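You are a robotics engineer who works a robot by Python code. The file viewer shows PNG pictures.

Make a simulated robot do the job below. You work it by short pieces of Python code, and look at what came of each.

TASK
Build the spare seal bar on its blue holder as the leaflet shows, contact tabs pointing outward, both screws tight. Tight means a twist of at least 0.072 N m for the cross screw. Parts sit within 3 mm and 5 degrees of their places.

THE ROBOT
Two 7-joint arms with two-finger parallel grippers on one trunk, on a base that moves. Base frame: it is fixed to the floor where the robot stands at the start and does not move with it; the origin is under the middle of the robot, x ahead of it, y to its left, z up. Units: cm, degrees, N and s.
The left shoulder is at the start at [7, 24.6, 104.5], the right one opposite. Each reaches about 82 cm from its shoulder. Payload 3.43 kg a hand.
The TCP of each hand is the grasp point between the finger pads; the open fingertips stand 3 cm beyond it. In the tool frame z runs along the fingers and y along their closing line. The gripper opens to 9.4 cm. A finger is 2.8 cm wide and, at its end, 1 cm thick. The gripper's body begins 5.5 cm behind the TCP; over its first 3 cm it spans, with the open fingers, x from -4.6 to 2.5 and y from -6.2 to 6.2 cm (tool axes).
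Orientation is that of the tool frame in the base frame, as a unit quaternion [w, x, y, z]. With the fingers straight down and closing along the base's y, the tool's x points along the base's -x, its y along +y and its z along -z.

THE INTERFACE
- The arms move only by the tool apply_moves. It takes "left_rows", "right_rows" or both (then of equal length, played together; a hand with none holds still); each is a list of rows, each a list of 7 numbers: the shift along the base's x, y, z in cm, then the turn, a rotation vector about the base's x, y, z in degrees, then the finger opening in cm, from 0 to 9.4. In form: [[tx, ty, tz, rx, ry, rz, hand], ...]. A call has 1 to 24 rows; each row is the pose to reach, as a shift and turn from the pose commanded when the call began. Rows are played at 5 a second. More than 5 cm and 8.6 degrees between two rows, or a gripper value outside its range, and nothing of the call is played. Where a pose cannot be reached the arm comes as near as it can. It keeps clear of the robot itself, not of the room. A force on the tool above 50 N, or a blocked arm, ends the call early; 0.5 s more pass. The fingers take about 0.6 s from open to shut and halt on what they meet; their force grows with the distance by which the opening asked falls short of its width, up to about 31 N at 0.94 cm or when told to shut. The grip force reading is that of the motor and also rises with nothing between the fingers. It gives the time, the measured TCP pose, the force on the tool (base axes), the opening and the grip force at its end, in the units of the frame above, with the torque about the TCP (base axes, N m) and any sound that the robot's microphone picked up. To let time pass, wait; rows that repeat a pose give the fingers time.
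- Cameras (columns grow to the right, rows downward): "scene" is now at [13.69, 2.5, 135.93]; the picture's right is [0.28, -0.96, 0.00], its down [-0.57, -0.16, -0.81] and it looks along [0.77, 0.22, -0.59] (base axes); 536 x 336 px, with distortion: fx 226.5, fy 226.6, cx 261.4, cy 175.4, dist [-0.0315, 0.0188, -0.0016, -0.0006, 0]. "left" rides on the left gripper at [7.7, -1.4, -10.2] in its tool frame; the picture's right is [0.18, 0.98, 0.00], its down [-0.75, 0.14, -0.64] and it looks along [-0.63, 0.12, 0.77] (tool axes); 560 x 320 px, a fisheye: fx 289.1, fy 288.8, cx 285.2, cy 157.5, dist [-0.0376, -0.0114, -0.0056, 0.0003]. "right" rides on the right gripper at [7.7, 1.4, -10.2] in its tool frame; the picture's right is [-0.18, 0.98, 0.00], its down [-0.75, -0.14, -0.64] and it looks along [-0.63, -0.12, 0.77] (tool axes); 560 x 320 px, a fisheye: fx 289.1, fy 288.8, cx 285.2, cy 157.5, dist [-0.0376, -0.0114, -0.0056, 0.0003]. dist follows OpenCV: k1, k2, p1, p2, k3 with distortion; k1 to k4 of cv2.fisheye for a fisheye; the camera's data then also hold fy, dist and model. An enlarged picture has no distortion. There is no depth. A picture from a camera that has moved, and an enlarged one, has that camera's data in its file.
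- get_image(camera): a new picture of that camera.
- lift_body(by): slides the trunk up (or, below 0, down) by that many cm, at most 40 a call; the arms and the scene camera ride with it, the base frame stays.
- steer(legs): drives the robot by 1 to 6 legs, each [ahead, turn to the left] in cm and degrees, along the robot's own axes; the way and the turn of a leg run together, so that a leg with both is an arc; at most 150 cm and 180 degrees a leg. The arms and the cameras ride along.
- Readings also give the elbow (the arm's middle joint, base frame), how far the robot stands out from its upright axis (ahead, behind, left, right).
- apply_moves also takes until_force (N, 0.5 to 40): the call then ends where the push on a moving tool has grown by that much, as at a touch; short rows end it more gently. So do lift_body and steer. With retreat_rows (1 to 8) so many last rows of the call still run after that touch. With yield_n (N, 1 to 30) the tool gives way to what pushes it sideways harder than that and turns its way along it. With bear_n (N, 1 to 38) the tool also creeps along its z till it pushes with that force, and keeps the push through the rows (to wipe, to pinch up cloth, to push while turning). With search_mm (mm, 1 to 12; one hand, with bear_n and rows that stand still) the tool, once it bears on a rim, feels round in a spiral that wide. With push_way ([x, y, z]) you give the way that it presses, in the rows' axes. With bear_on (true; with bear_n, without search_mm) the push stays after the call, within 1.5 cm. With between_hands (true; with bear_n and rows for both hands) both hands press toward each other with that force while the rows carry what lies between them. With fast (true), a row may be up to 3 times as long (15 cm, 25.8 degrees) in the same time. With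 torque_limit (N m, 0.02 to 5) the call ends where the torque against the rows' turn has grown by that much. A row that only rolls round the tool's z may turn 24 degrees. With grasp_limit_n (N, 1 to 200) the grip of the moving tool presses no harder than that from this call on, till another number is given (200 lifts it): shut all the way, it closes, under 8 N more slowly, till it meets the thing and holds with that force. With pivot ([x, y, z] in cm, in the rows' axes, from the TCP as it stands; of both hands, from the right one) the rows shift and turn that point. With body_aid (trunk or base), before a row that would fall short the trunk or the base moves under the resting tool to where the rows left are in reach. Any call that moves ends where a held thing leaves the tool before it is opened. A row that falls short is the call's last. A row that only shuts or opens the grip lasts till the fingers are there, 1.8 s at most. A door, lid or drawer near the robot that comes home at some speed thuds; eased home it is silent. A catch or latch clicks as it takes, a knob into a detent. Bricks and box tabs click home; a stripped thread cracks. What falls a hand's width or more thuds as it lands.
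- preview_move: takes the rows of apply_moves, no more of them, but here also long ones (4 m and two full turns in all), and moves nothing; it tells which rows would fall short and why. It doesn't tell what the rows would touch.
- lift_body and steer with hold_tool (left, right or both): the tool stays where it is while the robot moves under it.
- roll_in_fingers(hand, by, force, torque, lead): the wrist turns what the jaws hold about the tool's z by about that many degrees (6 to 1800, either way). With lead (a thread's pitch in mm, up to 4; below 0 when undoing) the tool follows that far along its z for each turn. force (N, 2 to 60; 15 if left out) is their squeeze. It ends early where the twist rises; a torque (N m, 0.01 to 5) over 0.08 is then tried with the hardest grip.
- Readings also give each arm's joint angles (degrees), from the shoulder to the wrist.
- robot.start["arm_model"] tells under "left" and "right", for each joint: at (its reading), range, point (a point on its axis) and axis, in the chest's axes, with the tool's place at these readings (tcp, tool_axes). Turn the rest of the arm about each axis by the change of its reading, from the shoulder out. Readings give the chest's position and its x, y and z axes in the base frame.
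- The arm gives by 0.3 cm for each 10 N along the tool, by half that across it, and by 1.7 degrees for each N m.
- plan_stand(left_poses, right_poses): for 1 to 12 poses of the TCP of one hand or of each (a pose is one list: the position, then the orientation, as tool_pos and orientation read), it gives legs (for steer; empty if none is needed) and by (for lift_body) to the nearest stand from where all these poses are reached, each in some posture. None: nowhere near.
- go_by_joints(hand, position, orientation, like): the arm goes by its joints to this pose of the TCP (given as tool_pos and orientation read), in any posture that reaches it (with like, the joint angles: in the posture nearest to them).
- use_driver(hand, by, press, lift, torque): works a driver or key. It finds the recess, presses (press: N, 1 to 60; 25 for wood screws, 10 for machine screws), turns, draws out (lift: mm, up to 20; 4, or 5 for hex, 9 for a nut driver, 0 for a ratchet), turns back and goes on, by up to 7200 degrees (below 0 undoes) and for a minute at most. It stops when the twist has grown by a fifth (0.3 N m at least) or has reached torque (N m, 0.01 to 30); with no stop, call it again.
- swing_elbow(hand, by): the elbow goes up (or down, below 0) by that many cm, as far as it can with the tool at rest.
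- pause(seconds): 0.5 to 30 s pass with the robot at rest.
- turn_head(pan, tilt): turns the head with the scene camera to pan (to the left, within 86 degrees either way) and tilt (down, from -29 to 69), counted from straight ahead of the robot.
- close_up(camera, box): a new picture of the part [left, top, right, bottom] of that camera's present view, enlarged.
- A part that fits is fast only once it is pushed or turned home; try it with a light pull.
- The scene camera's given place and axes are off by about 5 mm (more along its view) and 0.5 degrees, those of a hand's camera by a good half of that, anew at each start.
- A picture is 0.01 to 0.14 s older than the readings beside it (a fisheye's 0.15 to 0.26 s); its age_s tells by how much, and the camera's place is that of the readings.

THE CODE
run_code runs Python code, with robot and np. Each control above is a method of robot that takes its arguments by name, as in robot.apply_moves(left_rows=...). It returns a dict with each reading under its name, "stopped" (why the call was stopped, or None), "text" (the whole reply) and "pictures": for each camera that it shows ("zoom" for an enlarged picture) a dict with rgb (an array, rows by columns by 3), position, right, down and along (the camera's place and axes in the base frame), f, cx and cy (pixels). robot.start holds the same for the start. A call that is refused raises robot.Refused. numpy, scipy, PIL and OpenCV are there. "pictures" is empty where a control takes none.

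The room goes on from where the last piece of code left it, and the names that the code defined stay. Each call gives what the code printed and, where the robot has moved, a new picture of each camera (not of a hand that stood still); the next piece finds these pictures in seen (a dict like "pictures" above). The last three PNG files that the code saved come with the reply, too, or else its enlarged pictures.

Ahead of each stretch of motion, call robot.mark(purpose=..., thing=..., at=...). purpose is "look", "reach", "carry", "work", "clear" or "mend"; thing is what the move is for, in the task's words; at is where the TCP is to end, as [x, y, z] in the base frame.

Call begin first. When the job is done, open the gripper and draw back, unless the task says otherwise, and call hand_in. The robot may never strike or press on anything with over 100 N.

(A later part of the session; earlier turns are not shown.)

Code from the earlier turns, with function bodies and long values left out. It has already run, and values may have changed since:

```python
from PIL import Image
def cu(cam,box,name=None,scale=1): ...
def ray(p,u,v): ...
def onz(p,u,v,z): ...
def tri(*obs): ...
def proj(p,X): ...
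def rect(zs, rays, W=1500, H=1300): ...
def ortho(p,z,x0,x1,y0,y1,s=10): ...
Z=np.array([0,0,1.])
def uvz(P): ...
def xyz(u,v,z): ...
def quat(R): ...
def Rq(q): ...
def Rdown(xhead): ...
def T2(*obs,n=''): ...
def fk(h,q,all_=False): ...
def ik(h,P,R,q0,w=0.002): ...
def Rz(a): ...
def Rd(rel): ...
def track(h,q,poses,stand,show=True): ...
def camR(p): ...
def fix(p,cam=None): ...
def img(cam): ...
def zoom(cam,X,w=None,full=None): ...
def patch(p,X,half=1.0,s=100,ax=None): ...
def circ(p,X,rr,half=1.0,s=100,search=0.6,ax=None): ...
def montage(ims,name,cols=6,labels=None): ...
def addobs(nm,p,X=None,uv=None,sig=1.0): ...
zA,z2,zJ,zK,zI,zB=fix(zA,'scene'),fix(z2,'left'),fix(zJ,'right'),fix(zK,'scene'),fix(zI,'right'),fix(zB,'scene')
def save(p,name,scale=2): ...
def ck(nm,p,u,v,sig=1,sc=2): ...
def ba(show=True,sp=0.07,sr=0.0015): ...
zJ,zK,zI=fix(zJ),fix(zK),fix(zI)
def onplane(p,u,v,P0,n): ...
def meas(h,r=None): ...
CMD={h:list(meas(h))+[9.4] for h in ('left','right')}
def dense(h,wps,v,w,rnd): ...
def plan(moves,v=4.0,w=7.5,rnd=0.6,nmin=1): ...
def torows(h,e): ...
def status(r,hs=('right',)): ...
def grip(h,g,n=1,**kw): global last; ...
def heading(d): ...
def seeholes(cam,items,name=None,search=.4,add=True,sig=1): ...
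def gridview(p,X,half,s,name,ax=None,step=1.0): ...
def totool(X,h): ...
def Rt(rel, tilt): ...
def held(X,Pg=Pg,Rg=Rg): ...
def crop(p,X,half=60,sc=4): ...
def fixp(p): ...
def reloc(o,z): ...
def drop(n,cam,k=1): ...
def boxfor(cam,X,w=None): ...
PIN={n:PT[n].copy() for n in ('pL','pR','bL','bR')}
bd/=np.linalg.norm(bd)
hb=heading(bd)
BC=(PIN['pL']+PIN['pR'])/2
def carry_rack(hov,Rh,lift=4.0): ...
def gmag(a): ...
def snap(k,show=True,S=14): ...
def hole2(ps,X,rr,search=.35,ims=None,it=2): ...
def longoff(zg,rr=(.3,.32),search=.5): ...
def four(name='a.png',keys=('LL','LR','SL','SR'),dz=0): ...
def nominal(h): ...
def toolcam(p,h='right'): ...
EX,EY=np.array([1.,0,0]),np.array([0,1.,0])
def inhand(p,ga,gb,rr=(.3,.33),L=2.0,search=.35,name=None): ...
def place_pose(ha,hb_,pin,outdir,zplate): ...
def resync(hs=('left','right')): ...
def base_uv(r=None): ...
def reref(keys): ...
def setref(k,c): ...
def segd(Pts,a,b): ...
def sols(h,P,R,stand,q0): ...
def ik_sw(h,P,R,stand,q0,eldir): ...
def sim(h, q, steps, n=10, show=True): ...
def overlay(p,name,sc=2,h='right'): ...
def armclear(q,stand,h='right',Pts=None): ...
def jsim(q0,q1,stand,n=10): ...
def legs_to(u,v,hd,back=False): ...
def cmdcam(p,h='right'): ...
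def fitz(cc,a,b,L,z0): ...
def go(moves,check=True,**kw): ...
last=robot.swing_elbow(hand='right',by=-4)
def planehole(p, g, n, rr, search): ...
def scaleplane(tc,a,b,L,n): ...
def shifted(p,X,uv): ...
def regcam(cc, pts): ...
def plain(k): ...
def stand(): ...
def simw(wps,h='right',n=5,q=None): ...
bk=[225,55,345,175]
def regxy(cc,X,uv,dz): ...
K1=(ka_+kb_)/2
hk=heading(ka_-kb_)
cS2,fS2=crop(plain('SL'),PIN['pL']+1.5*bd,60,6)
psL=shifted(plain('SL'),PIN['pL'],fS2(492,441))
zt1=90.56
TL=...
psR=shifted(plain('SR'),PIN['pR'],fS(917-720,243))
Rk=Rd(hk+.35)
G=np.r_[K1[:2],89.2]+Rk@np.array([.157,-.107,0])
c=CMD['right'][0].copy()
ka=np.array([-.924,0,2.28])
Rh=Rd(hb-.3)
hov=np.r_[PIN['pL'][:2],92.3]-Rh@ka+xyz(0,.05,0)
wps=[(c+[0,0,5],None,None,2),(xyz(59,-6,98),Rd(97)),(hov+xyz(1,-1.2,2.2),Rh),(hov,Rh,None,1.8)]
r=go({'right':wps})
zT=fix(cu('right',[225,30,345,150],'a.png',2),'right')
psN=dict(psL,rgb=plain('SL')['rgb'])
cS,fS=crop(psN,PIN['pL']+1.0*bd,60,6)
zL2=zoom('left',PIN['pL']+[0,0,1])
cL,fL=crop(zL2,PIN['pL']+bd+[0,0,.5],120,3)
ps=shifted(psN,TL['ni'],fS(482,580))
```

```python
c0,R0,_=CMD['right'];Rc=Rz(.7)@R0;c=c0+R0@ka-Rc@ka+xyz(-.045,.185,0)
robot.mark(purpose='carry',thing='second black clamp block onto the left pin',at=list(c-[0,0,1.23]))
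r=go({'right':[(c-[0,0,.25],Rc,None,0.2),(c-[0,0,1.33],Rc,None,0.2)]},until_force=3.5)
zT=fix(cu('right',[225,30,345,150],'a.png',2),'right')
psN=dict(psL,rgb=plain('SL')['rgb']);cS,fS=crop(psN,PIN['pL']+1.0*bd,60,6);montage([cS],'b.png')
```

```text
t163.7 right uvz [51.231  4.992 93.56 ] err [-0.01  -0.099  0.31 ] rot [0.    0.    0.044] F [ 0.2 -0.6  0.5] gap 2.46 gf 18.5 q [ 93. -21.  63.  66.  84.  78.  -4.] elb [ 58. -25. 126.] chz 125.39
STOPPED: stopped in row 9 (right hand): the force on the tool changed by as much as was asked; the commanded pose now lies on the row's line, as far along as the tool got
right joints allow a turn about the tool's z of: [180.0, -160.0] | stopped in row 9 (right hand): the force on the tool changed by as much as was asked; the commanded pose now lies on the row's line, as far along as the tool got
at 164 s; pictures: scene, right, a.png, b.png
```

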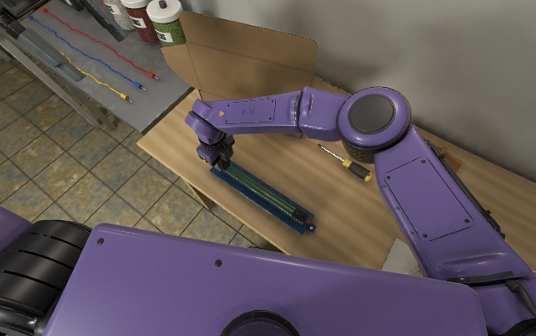

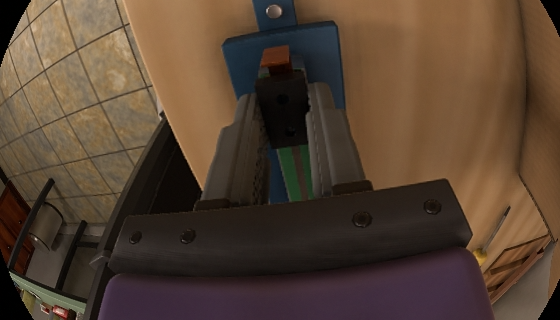

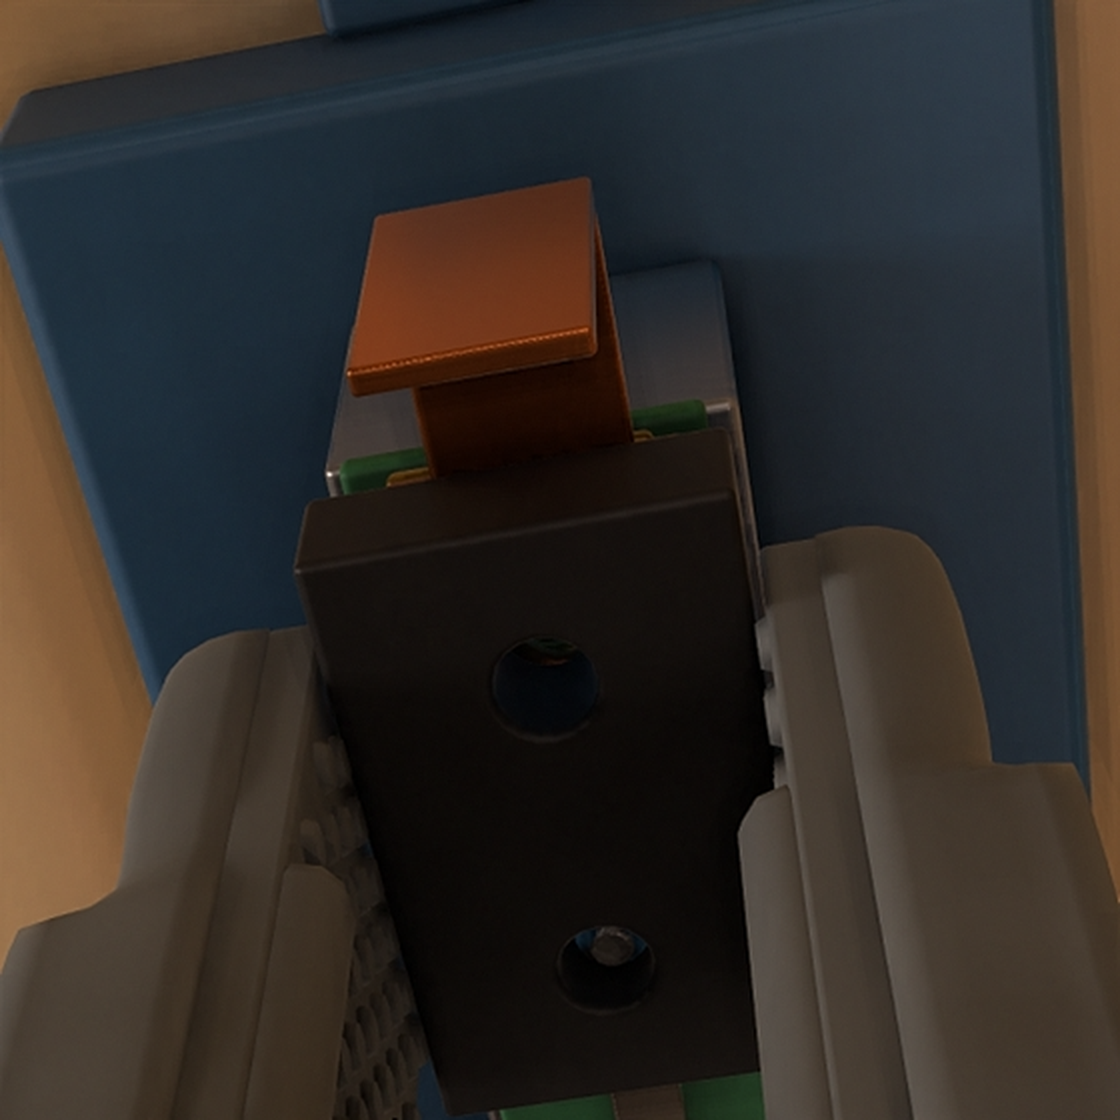

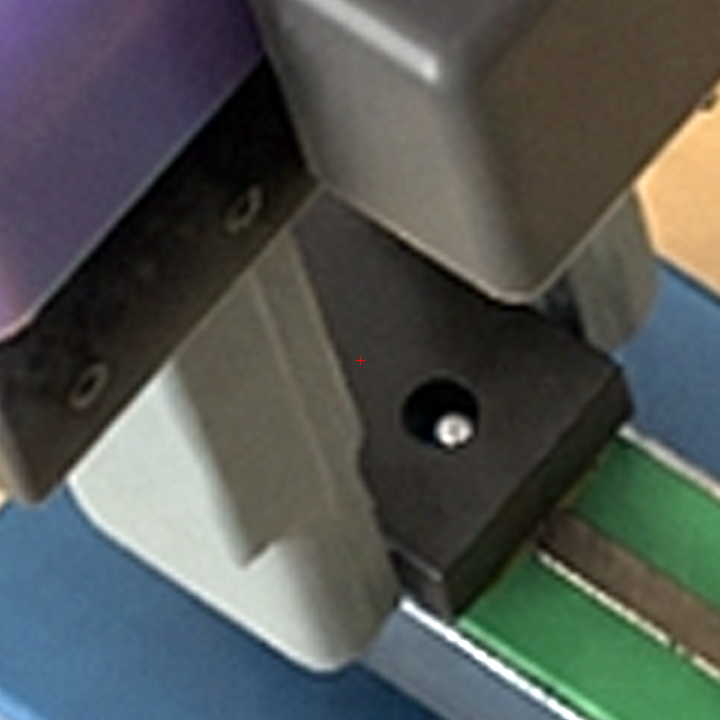

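```python
tc=toolcam(zT);zb=2.28+.81+.47
B1=onz(tc,327/2,470/2,zb);B2=onz(tc,733/2,404/2,zb);print('bar corners',B1,B2,(B1+B2)/2,np.linalg.norm(B1-B2))
print('block hole',onz(tc,546/2,688/2,2.28),'inner',onz(tc,605/2,968/2,2.28),'pin',onz(tc,610/2,944/2,2.28+.22))
print('tongue',(onz(tc,436/2,475/2,3.1)+onz(tc,633/2,441/2,3.1))/2,'ribbon',(onz(tc,388/2,478/2,3.22)+onz(tc,652/2,434/2,3.22))/2,'strip',(onz(tc,341/2,466/2,3.36)+onz(tc,706/2,406/2,3.36))/2)
```

```text
bar corners [ 2.023 -1.163  3.56 ] [1.985 1.258 3.56 ] [2.004 0.047 3.56 ] 2.421958990503252
block hole [ 1.054 -0.014  2.28 ] inner [-0.925 -0.018  2.28 ] pin [-0.902  0.02   2.5  ]
tongue [2.067 0.102 3.1  ] ribbon [2.043 0.008 3.22 ] strip [2.099 0.033 3.36 ]
at 164 s; pictures: none, as the robot has not moved
```

```python
zKf,zJf,zAf=fixp(zK),fixp(zJ),fixp(zA)
cLb=T2((zKf,346,157),(zJf,939,893),(zAf,222,287),n='back-left');cRb=T2((zKf,779,399),(zJf,355,721),(zAf,800,206),n='back-right')
cLf=T2((zKf,323,190),(zJf,946,836),(zAf,235,321),n='front-left');cRf=T2((zKf,751,442),(zJf,345,655),(zAf,822,238),n='front-right')
CV=(cLb+cRb+cLf+cRf)/4;hc=heading(cLb+cLf-cRb-cRf);print(uvz(CV),hc,np.linalg.norm(cLb-cRb),np.linalg.norm(cLf-cRf),np.linalg.norm(cLb-cLf))
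c=CMD['right'][0].copy()
robot.mark(purpose='clear',thing='black clamp block on the left pin',at=list(c))
r=grip('right',3.2)
Rk=Rd(hc);pre=np.r_[CV[:2],97]
wps=[(c+xyz(0,-.1,3.5),None,3.2,1.8),(xyz(56,-10,100),None,3.6),(xyz(69,-34,101),Rd(85),4.0),(pre+xyz(-3,1,1.5),Rk,4.3),(pre,Rk,4.3,2.5)]
q=simw(wps+[(np.r_[CV[:2],91.3],Rk)])
robot.mark(purpose='reach',thing='brown cover',at=list(pre))
r=go({'right':wps})
p=fix(cu('right',[170,0,410,240]),'right');gridview(cmdcam(p),CV-4*Rk[:,0],9,55,'a.png',ax=(Rk[:,1],-Rk[:,0]))
cS,fS=crop(plain('SR'),PIN['pR']-1.5*bd,60,6);cS2,fS2=crop(plain('SL'),PIN['pL']+1.5*bd,60,6);montage([cS2,cS],'b.png')
```

```text
back-left [94.691 37.489 89.201] uvz [ 96.294 -33.158  89.201] [0.045, 0.07, 0.031]
back-right [107.568  17.352  88.98 ] uvz [ 92.966 -56.827  88.98 ] [0.06, 0.048, 0.069]
front-left [92.143 35.899 89.329] uvz [ 93.324 -32.708  89.329] [0.108, 0.07, 0.05]
front-right [104.92   15.892  88.966] uvz [ 90.004 -56.213  88.966] [0.133, 0.079, 0.058]
[ 93.147 -44.726  89.119] 81.98001151971143 23.902972823386058 23.741222077161492 3.0065849535047353
t164.3 right uvz [51.278  4.938 93.56 ] err [ 0.047 -0.053  0.   ] rot [0.    0.    0.044] F [ 1.1 -0.6  0.4] gap 3.15 gf 0.0 q [ 93. -20.  63.  66.  84.  78.  -4.] elb [ 58. -25. 126.] chz 125.4
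right joints allow a turn about the tool's z of: [180.0, -160.0]
[51.  5. 97.] [ 98. -19.  66.  70.  85.  80.  -3.] err 0.00 clear [15.6 13.9 22.6 48.8] elbow [ 59. -26. 128.]
[ 56. -10. 100.] [109.  11.  63. 108.  81.  75.   5.] err 0.00 clear [15.6 12.5 19.9 33.8] elbow [ 66. -39. 133.]
[ 69. -34. 101.] [129.  61.  37. 129.  72.  78. -24.] err 0.00 clear [15.6 12.1 12.2 13.2] elbow [ 63. -64. 133.]
[ 90. -44.  98.] [116.  57.  39.  82.  88.  76. -63.] err 0.00 clear [15.6 10.5 13.2 14.5] elbow [ 65. -61. 131.]
[ 93. -45.  97.] [109.  53.  41.  71.  93.  75. -70.] err 0.00 clear [15.6  9.6 14.3 27.6] elbow [ 66. -59. 130.]
[ 93. -45.  91.] [100.  50.  43.  67.  96.  68. -69.] err 0.00 clear [15.6  7.8 12.2 29.9] elbow [ 67. -58. 127.]
t169.3 right uvz [ 93.186 -44.573  97.   ] err [0.039 0.154 0.   ] rot [ 0.255 -0.026 -0.066] F [0.3 0.7 0.4] gap 4.3 gf 0.2 q [108.  52.  42.  70.  93.  75. -70.] elb [ 66. -59. 130.] chz 125.4
right joints allow a turn about the tool's z of: [240.0, -100.0]
at 169 s; pictures: scene, right, a.png, b.png
```

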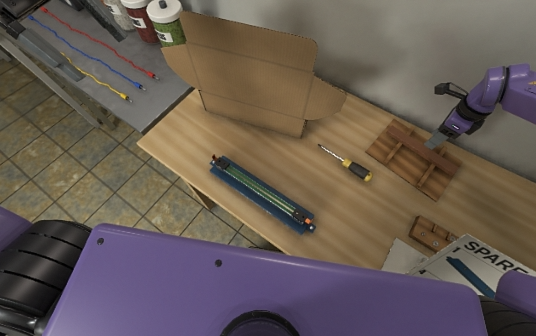

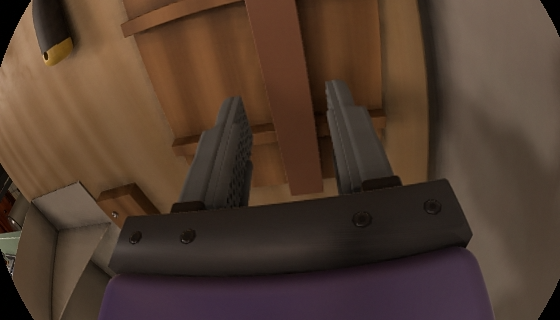

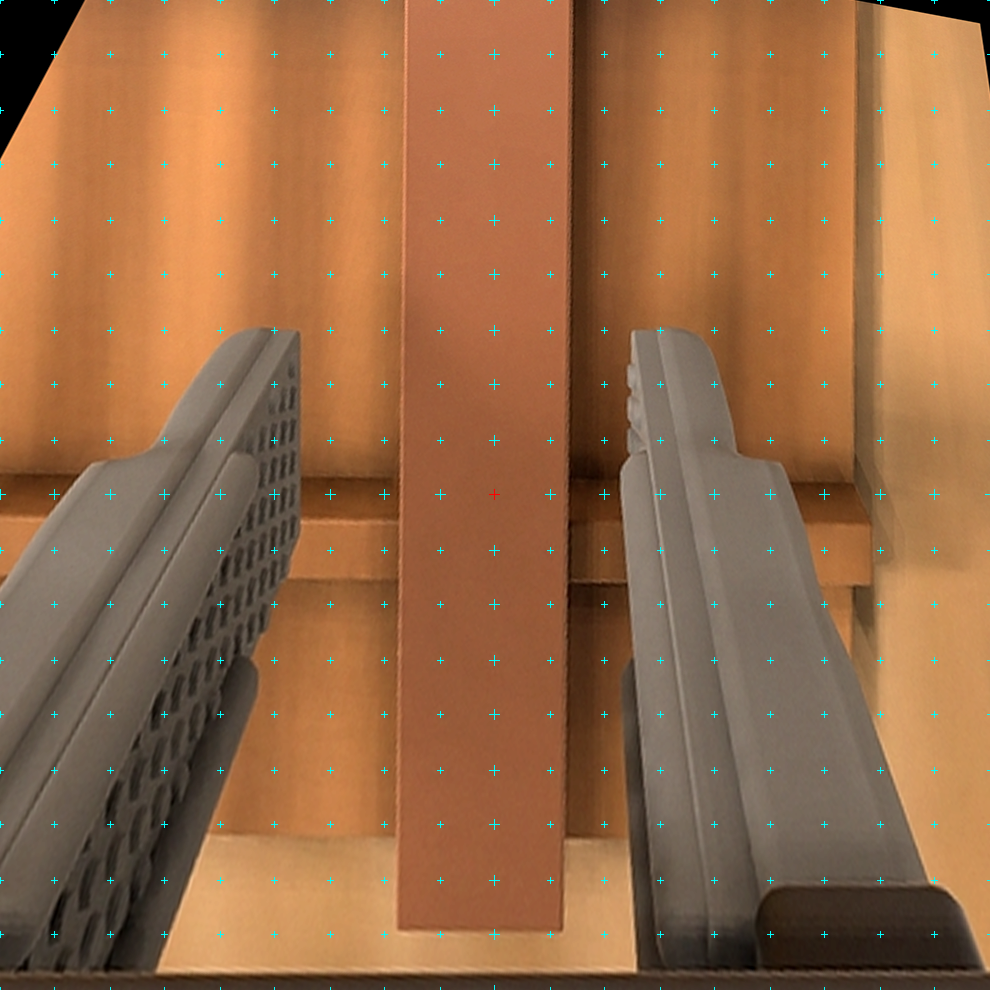

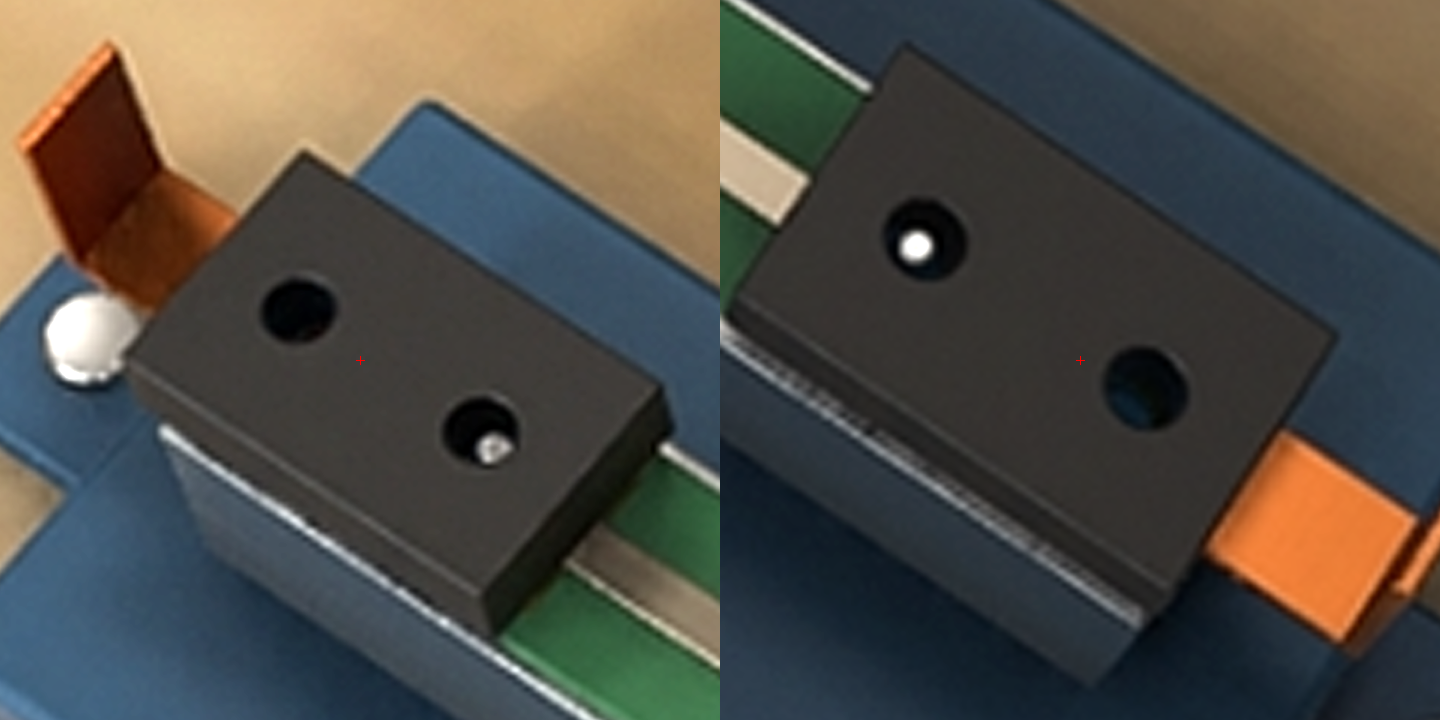

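```python
psL=shifted(plain('SL'),PIN['pL'],fS2(493,447));psR=shifted(plain('SR'),PIN['pR'],fS(915-720,246));zk=91.37
KL={k:onz(psL,*fS2(*c),zk) for k,c in dict(ni=(481,597),fi=(663,386),no=(125,358),fo=(304,149),a=(481,431),b=(299,311)).items()}
KR={k:onz(psR,*fS(c[0]-720,c[1]),zk) for k,c in dict(ni=(732,296),fi=(906,42),no=(1166,590),fo=(1338,335),a=(925,239),b=(1145,388)).items()}
for k in KL: print(k,uvz(KL[k]),uvz(KR[k]))
gapL=(KL['ni']+KL['fi'])/2;gapR=(KR['ni']+KR['fi'])/2;print('gap',np.linalg.norm(gapL-gapR),uvz((gapL+gapR)/2))
Rk=Rd(hc-.49);G=np.r_[CV[:2],91.42]+Rk@np.array([.12,-.135,0])
robot.mark(purpose='reach',thing='brown cover',at=list(G))
r=go({'right':[(G+[0,0,2],Rk,4.0,1.8),(G,Rk,3.8,1.0)]})
r=grip('right',0,grasp_limit_n=20)
zT=fix(cu('right',[200,30,370,200],'a.png',1.5),'right')
assert 2.7<r['right_finger_gap']<3.1
hov=np.r_[BC[:2],94.15]
robot.mark(purpose='carry',thing='brown cover to the bar',at=list(hov))
r=go(carry_rack(hov,Rd(hb)))
nL=dict(psL,rgb=plain('SL')['rgb']);nR=dict(psR,rgb=plain('SR')['rgb'])
cS2,fS2=crop(nL,gapL,45,8);cS,fS=crop(nR,gapR,45,8);montage([cS2,cS],'b.png')
zL2=zoom('left',gapL);Image.fromarray(crop(zL2,gapL,110,4)[0]).save('c.png')
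```

```text
ni [50.048  3.044 91.37 ] [ 49.637 -20.95   91.37 ]
fi [52.48   3.006 91.37 ] [ 52.132 -21.014  91.37 ]
no [50.102  6.939 91.37 ] [ 49.567 -24.854  91.37 ]
fo [52.538  6.956 91.37 ] [ 52.022 -24.95   91.37 ]
a [51.27   4.013 91.37 ] [ 50.867 -21.945  91.37 ]
b [51.29   6.003 91.37 ] [ 50.822 -23.936  91.37 ]
gap 24.009492606955828 [51.074 -8.978 91.37 ]
t170.9 right uvz [ 93.225 -44.527  91.36 ] err [ 0.194  0.061 -0.06 ] rot [0.107 0.04  0.424] F [ 0.1 -0.3  0.2] gap 3.88 gf 0.2 q [ 99.  49.  44.  65.  96.  69. -69.] elb [ 67. -58. 126.] chz 125.4
right joints allow a turn about the tool's z of: [240.0, -100.0]
t171.6 right uvz [ 93.246 -44.625  91.41 ] err [ 0.215 -0.037 -0.01 ] rot [ 0.067  0.147 -0.088] F [ 0.6 -0.4  0.6] gap 2.99 gf 19.0 q [ 99.  49.  44.  65.  96.  69. -69.] elb [ 67. -58. 126.] chz 125.4
right joints allow a turn about the tool's z of: [240.0, -100.0]
t176.2 right uvz [51.117 -9.095 94.11 ] err [ 0.053 -0.108 -0.04 ] rot [-0.35   0.219  0.036] F [-0.9 -1.1  1.5] gap 2.99 gf 18.9 q [100.   4.  62. 106.  73.  73.  15.] elb [ 65. -35. 129.] chz 125.4
right joints allow a turn about the tool's z of: [240.0, -190.0]
at 176 s; pictures: scene, right, a.png, b.png, c.png
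```

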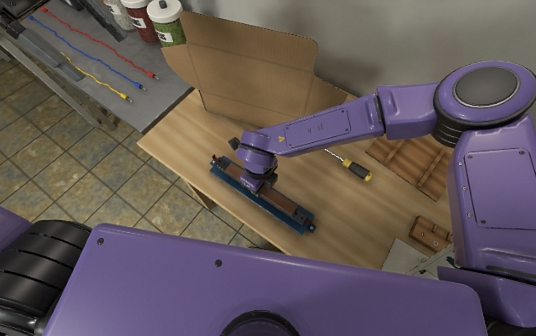

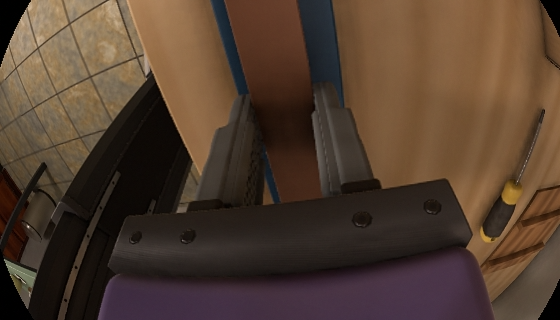

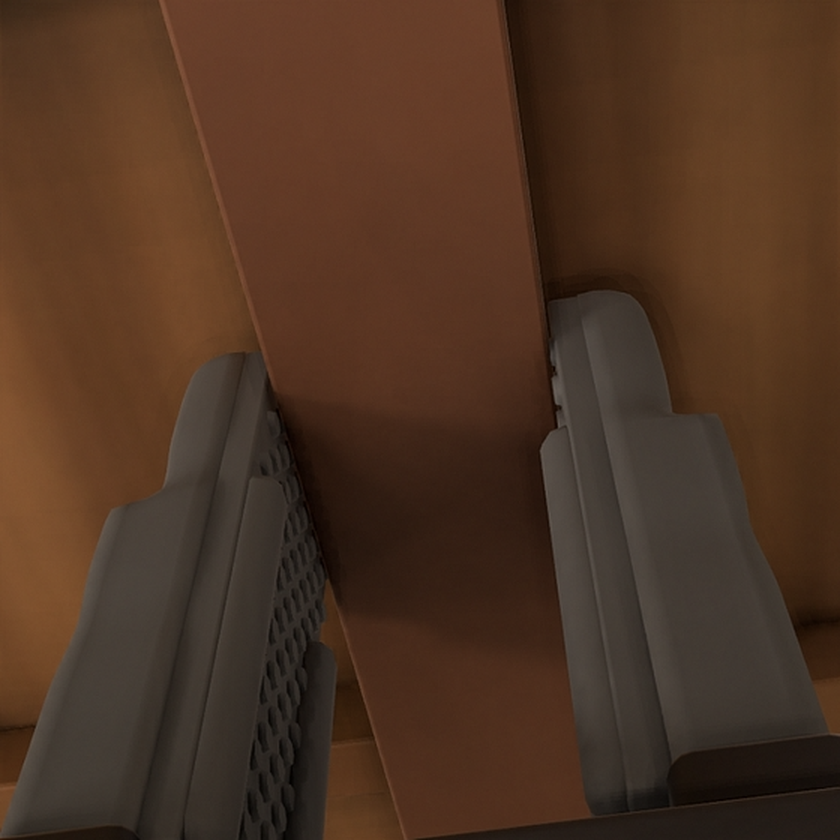

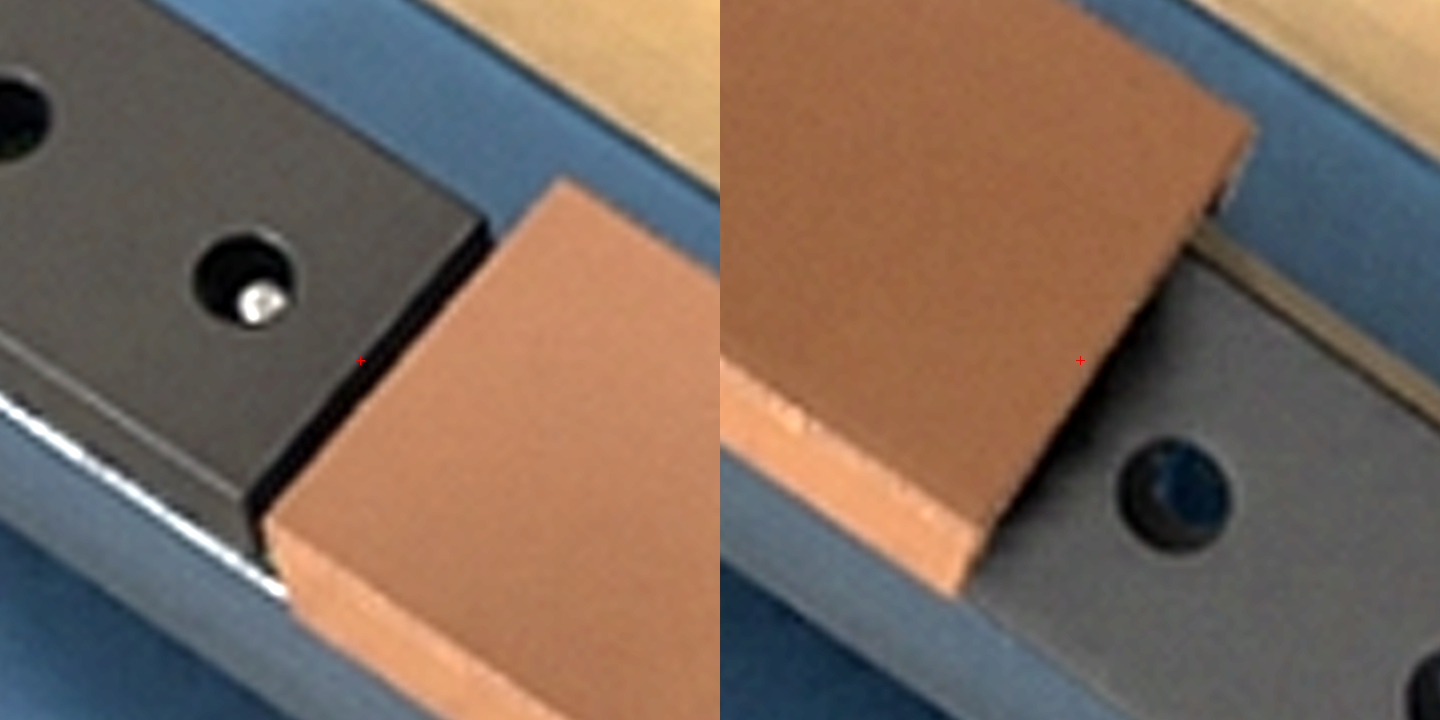

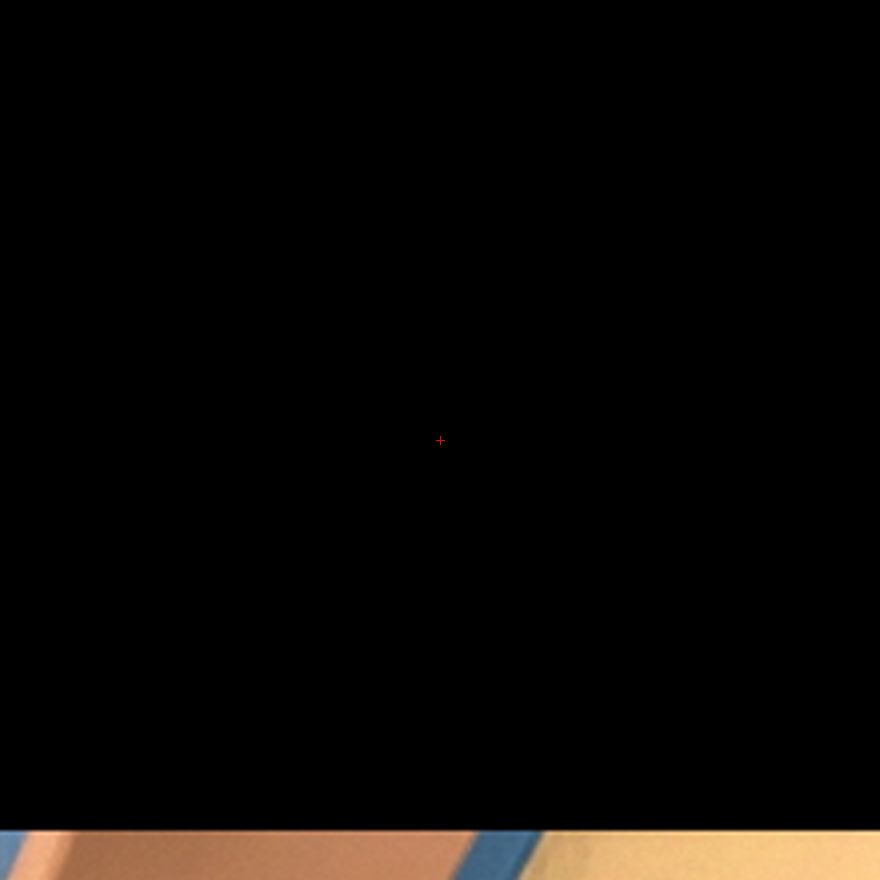

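```python
for z in (92.1,92.3,92.5):
    l=[onz(nL,*fS2(*c),z) for c in [(264,521),(562,177)]];r_=[onz(nR,*fS(c[0]-720,c[1]),z) for c in [(982,535),(1256,123)]]
    print(z,'L',uvz(np.mean(l,0)-gapL),'R',uvz(np.mean(r_,0)-gapR),'len',np.linalg.norm(np.mean(l,0)-np.mean(r_,0)),'w',np.linalg.norm(l[0]-l[1]),np.linalg.norm(r_[0]-r_[1]))
print('reg',np.array(fS2(244,279))-proj(nL,KL['a']),np.array(fS(1175-720,495))-proj(nR,KR['a']))
zL2=fix(cu('left',[230,0,330,100],'a.png',2),'left')
p=fix(cu('right',[200,0,400,200]),'right');gridview(toolcam(p),[0,0,2.1],7,70,'b.png',ax=(EY,-EX))
```

```text
92.1 L [ 0.031 -0.54   0.73 ] R [ 0.073 -0.119  0.73 ] len 23.588126008545235 w 2.94852798412485 2.9810366274508753
92.3 L [-0.031 -0.624  0.93 ] R [ 0.011 -0.126  0.93 ] len 23.510687260373736 w 2.9388481004428404 2.9712500193668068
92.5 L [-0.094 -0.708  1.13 ] R [-0.05  -0.133  1.13 ] len 23.433248512202223 w 2.9291682167608313 2.961463411282738
reg [ 0.817 -0.082] [-5.635  5.134]
at 176 s; pictures: a.png, b.png
```

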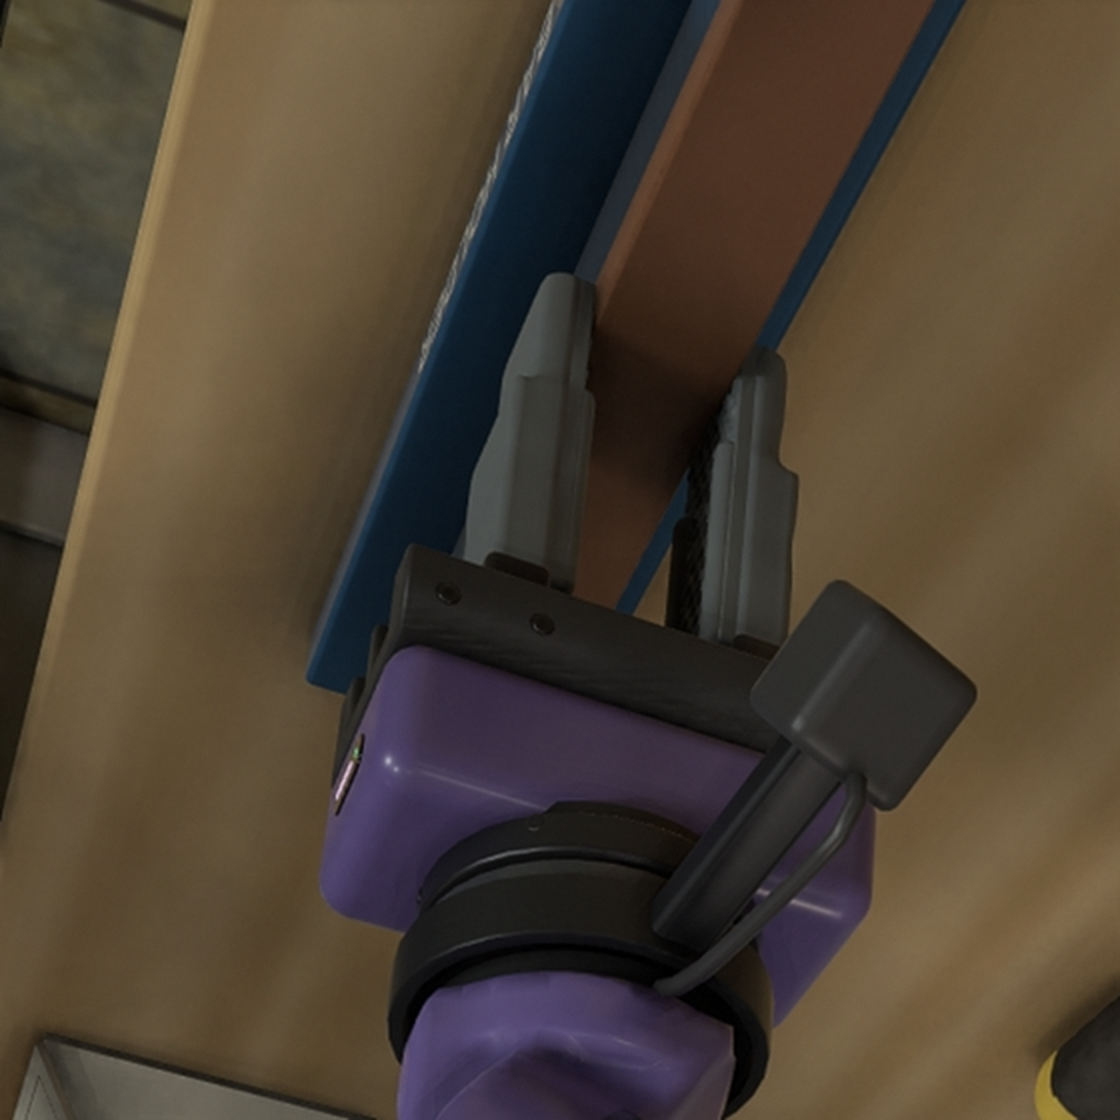

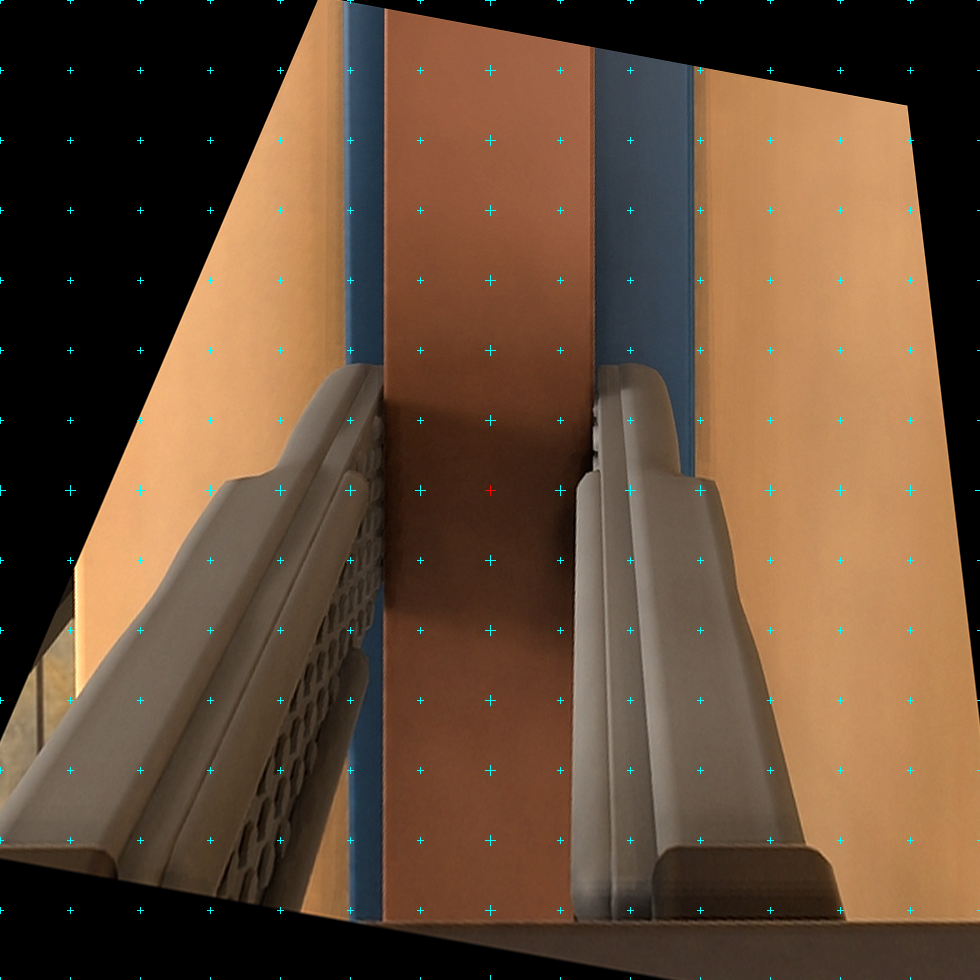

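```python
cS,fS=crop(nR,PIN['pR']-1.5*bd,75,6);Image.fromarray(cS).save('a.png')
print(robot.pause(seconds=0.5)['text'].split('right_tool_pos')[1][:330]) if False else None
print(last['right_contact_force'],last['right_torque'],uvz(last['right_torque']))
```

```text
[0.0, -1.4, 1.5] [-0.25, -0.15, -0.13] [-0.287  0.049 -0.13 ]
at 176 s; pictures: a.png
```

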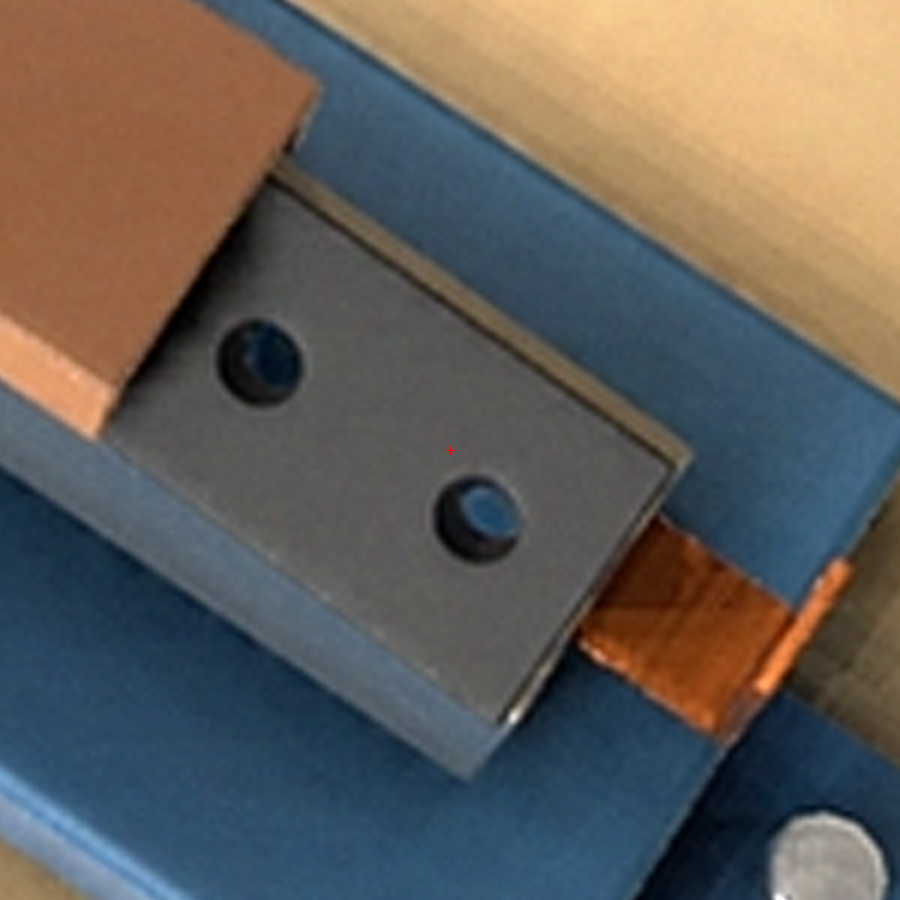

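```python
c=CMD['right'][0].copy()
robot.mark(purpose='mend',thing='black clamp block tipped by the cover',at=list(c+[0,0,1.2]))
r=go({'right':[(c+[0,0,1.2],None,None,0.2)]})
print(uvz(last['right_torque']))
nL=dict(psL,rgb=plain('SL')['rgb']);nR=dict(psR,rgb=plain('SR')['rgb'])
cS2,fS2=crop(nL,gapL+.7*bd,60,6);cS,fS=crop(nR,gapR-1.5*bd,60,6);montage([cS2,cS],'b.png')
p=fix(cu('right',[200,0,400,200]),'right');gridview(toolcam(p),[0,0,2.1],7,70,'a.png',ax=(EY,-EX))
```

```text
t177.9 right uvz [51.203 -8.932 95.23 ] err [ 0.14   0.055 -0.12 ] rot [0.057 0.151 0.188] F [-0.2 -0.4 -0.7] gap 2.99 gf 19.2 q [101.   5.  63. 107.  73.  73.  15.] elb [ 66. -35. 129.] chz 125.4
right joints allow a turn about the tool's z of: [240.0, -180.0]
[-0.002  0.028  0.01 ]
at 178 s; pictures: scene, right, b.png, a.png
```

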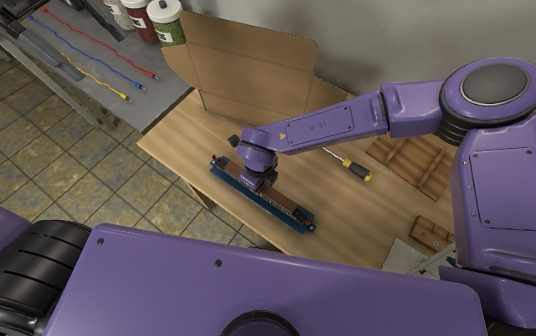

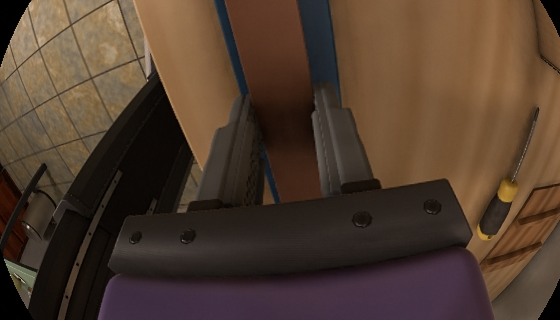

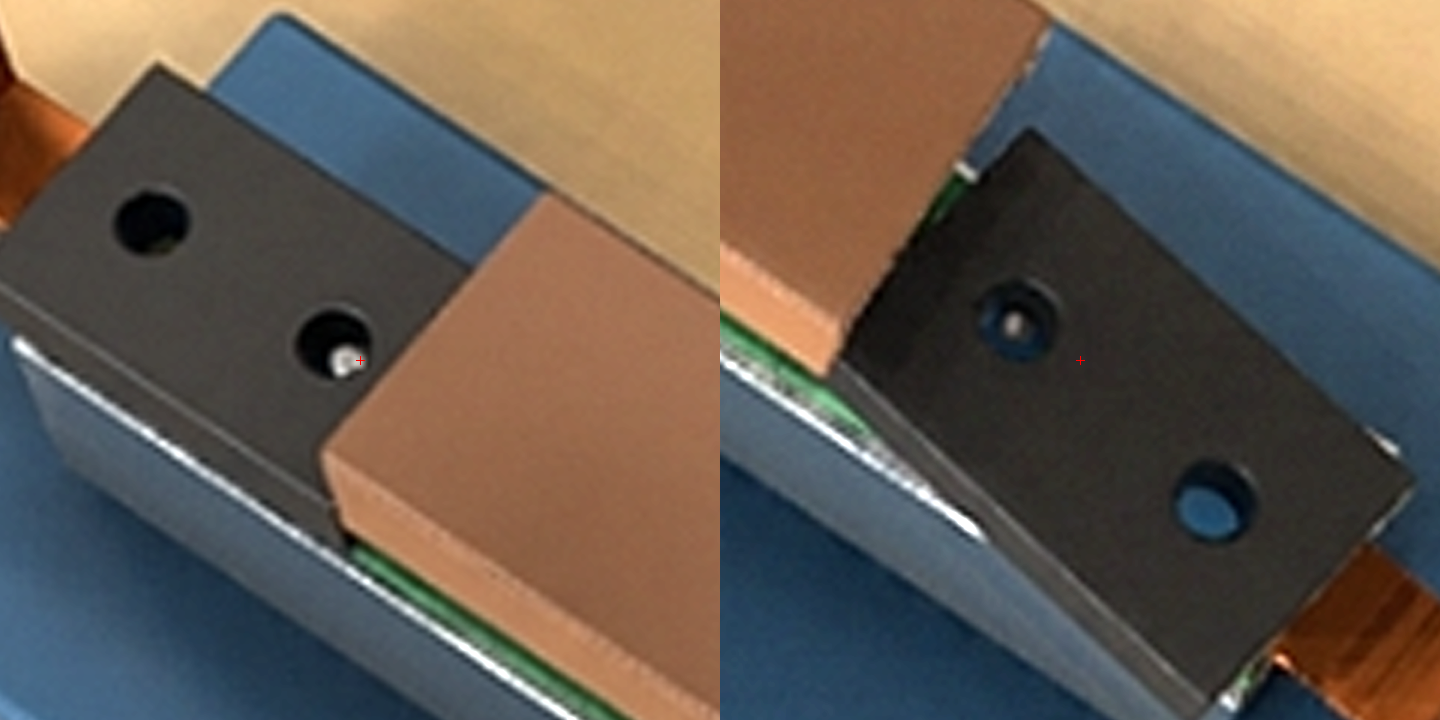

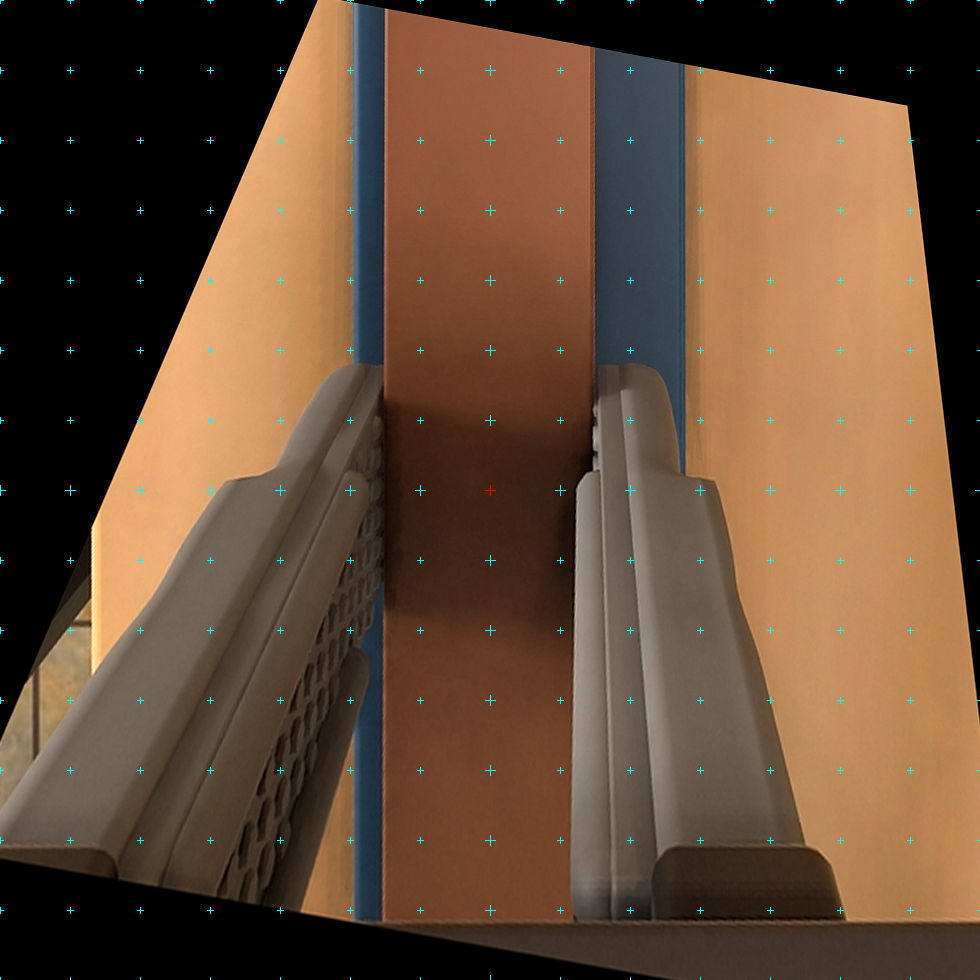

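```python
nL=shifted(nL,PIN['pL'],fS2(346,360));print(np.array(fS(1015-720,323))-proj(nR,PIN['pR']));nR=shifted(nR,PIN['pR'],fS(1015-720,323))
nb=np.cross(Z,bd)*-1   # across the bar, away from the robot
def bar(X): d=np.array(X)-BC;return np.array([d@nb,d@bd,X[2]])
print('nb',uvz(nb))
for nm,c_ in dict(fi=(1030,127),ni=(838,357),a=(1020,320),b=(1215,502),fo=(1417,480),no=(1208,706),tongue_n=(1278,657),tongue_f=(1366,543)).items(): print(nm,bar(onz(nR,*fS(c_[0]-720,c_[1]),zk if 'tongue' not in nm else 90.54)))
print('left block end',bar(KL['ni']),bar(KL['fi']))
for z in (93.1,93.3,93.5):
    l=np.mean([onz(nL,*fS2(*c),z) for c in [(323,450),(548,190)]],0);r_=np.mean([onz(nR,*fS(c[0]-720,c[1]),z) for c in [(837,330),(1051,22)]],0)
    print(z,bar(l),bar(r_),np.linalg.norm(l-r_))
print('flange foot',bar(onplane(nL,*fS2(344,530),onz(nL,*fS2(323,450),93.3),nb)))
```

```text
[ 0.802 -0.682]
nb [ 1.    -0.017  0.   ]
fi [  1.321 -12.194  91.37 ]
ni [ -1.096 -11.955  91.37 ]
a [ -0.032 -12.945  91.37 ]
b [ -0.374 -14.914  91.37 ]
fo [  0.671 -16.085  91.37 ]
no [ -1.744 -15.686  91.37 ]
tongue_n [ -0.88  -15.944  90.54 ]
tongue_f [  0.276 -16.039  90.54 ]
left block end [-1.214 12.012 91.37 ] [ 1.218 12.014 91.37 ]
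93.1 [ 0.135 11.69  93.1  ] [  0.068 -11.93   93.1  ] 23.620097546876103
93.3 [ 0.072 11.603 93.3  ] [  0.006 -11.938  93.3  ] 23.541259732747996
93.5 [ 0.009 11.516 93.5  ] [ -0.057 -11.947  93.5  ] 23.462421918619878
flange foot [-1.393 11.699 91.666]
at 178 s; pictures: none, as the robot has not moved
```

```python
c=CMD['right'][0]+.2*bd-.05*nb;Rc=Rz(.12)@CMD['right'][1]
robot.mark(purpose='carry',thing='brown cover onto the bar',at=list(c-[0,0,2.7]))
r=go({'right':[(c,Rc,None,0.15),(c-[0,0,1.2],Rc,None,0.35),(c-[0,0,2.9],Rc,None,0.2)]},until_force=3.5)
print(uvz(last['right_torque']),'down',c[2]-meas('right')[0][2])
nL=dict(nL,rgb=plain('SL')['rgb']);nR=dict(nR,rgb=plain('SR')['rgb'])
cS2,fS2=crop(nL,gapL+.7*bd,60,6);cS,fS=crop(nR,gapR-1.5*bd,60,6);montage([cS2,cS],'b.png')
```

```text
t181.2 right uvz [51.113 -8.591 92.46 ] err [0.096 0.194 0.01 ] rot [ 0.418  0.189 -0.084] F [0.2 0.4 0.4] gap 2.99 gf 19.0 q [ 98.   3.  61. 104.  71.  71.  16.] elb [ 65. -34. 128.] chz 125.4
right joints allow a turn about the tool's z of: [250.0, -190.0]
[ 0.151 -0.024 -0.01 ] down 2.890000000000015
at 181 s; pictures: scene, right, b.png
```

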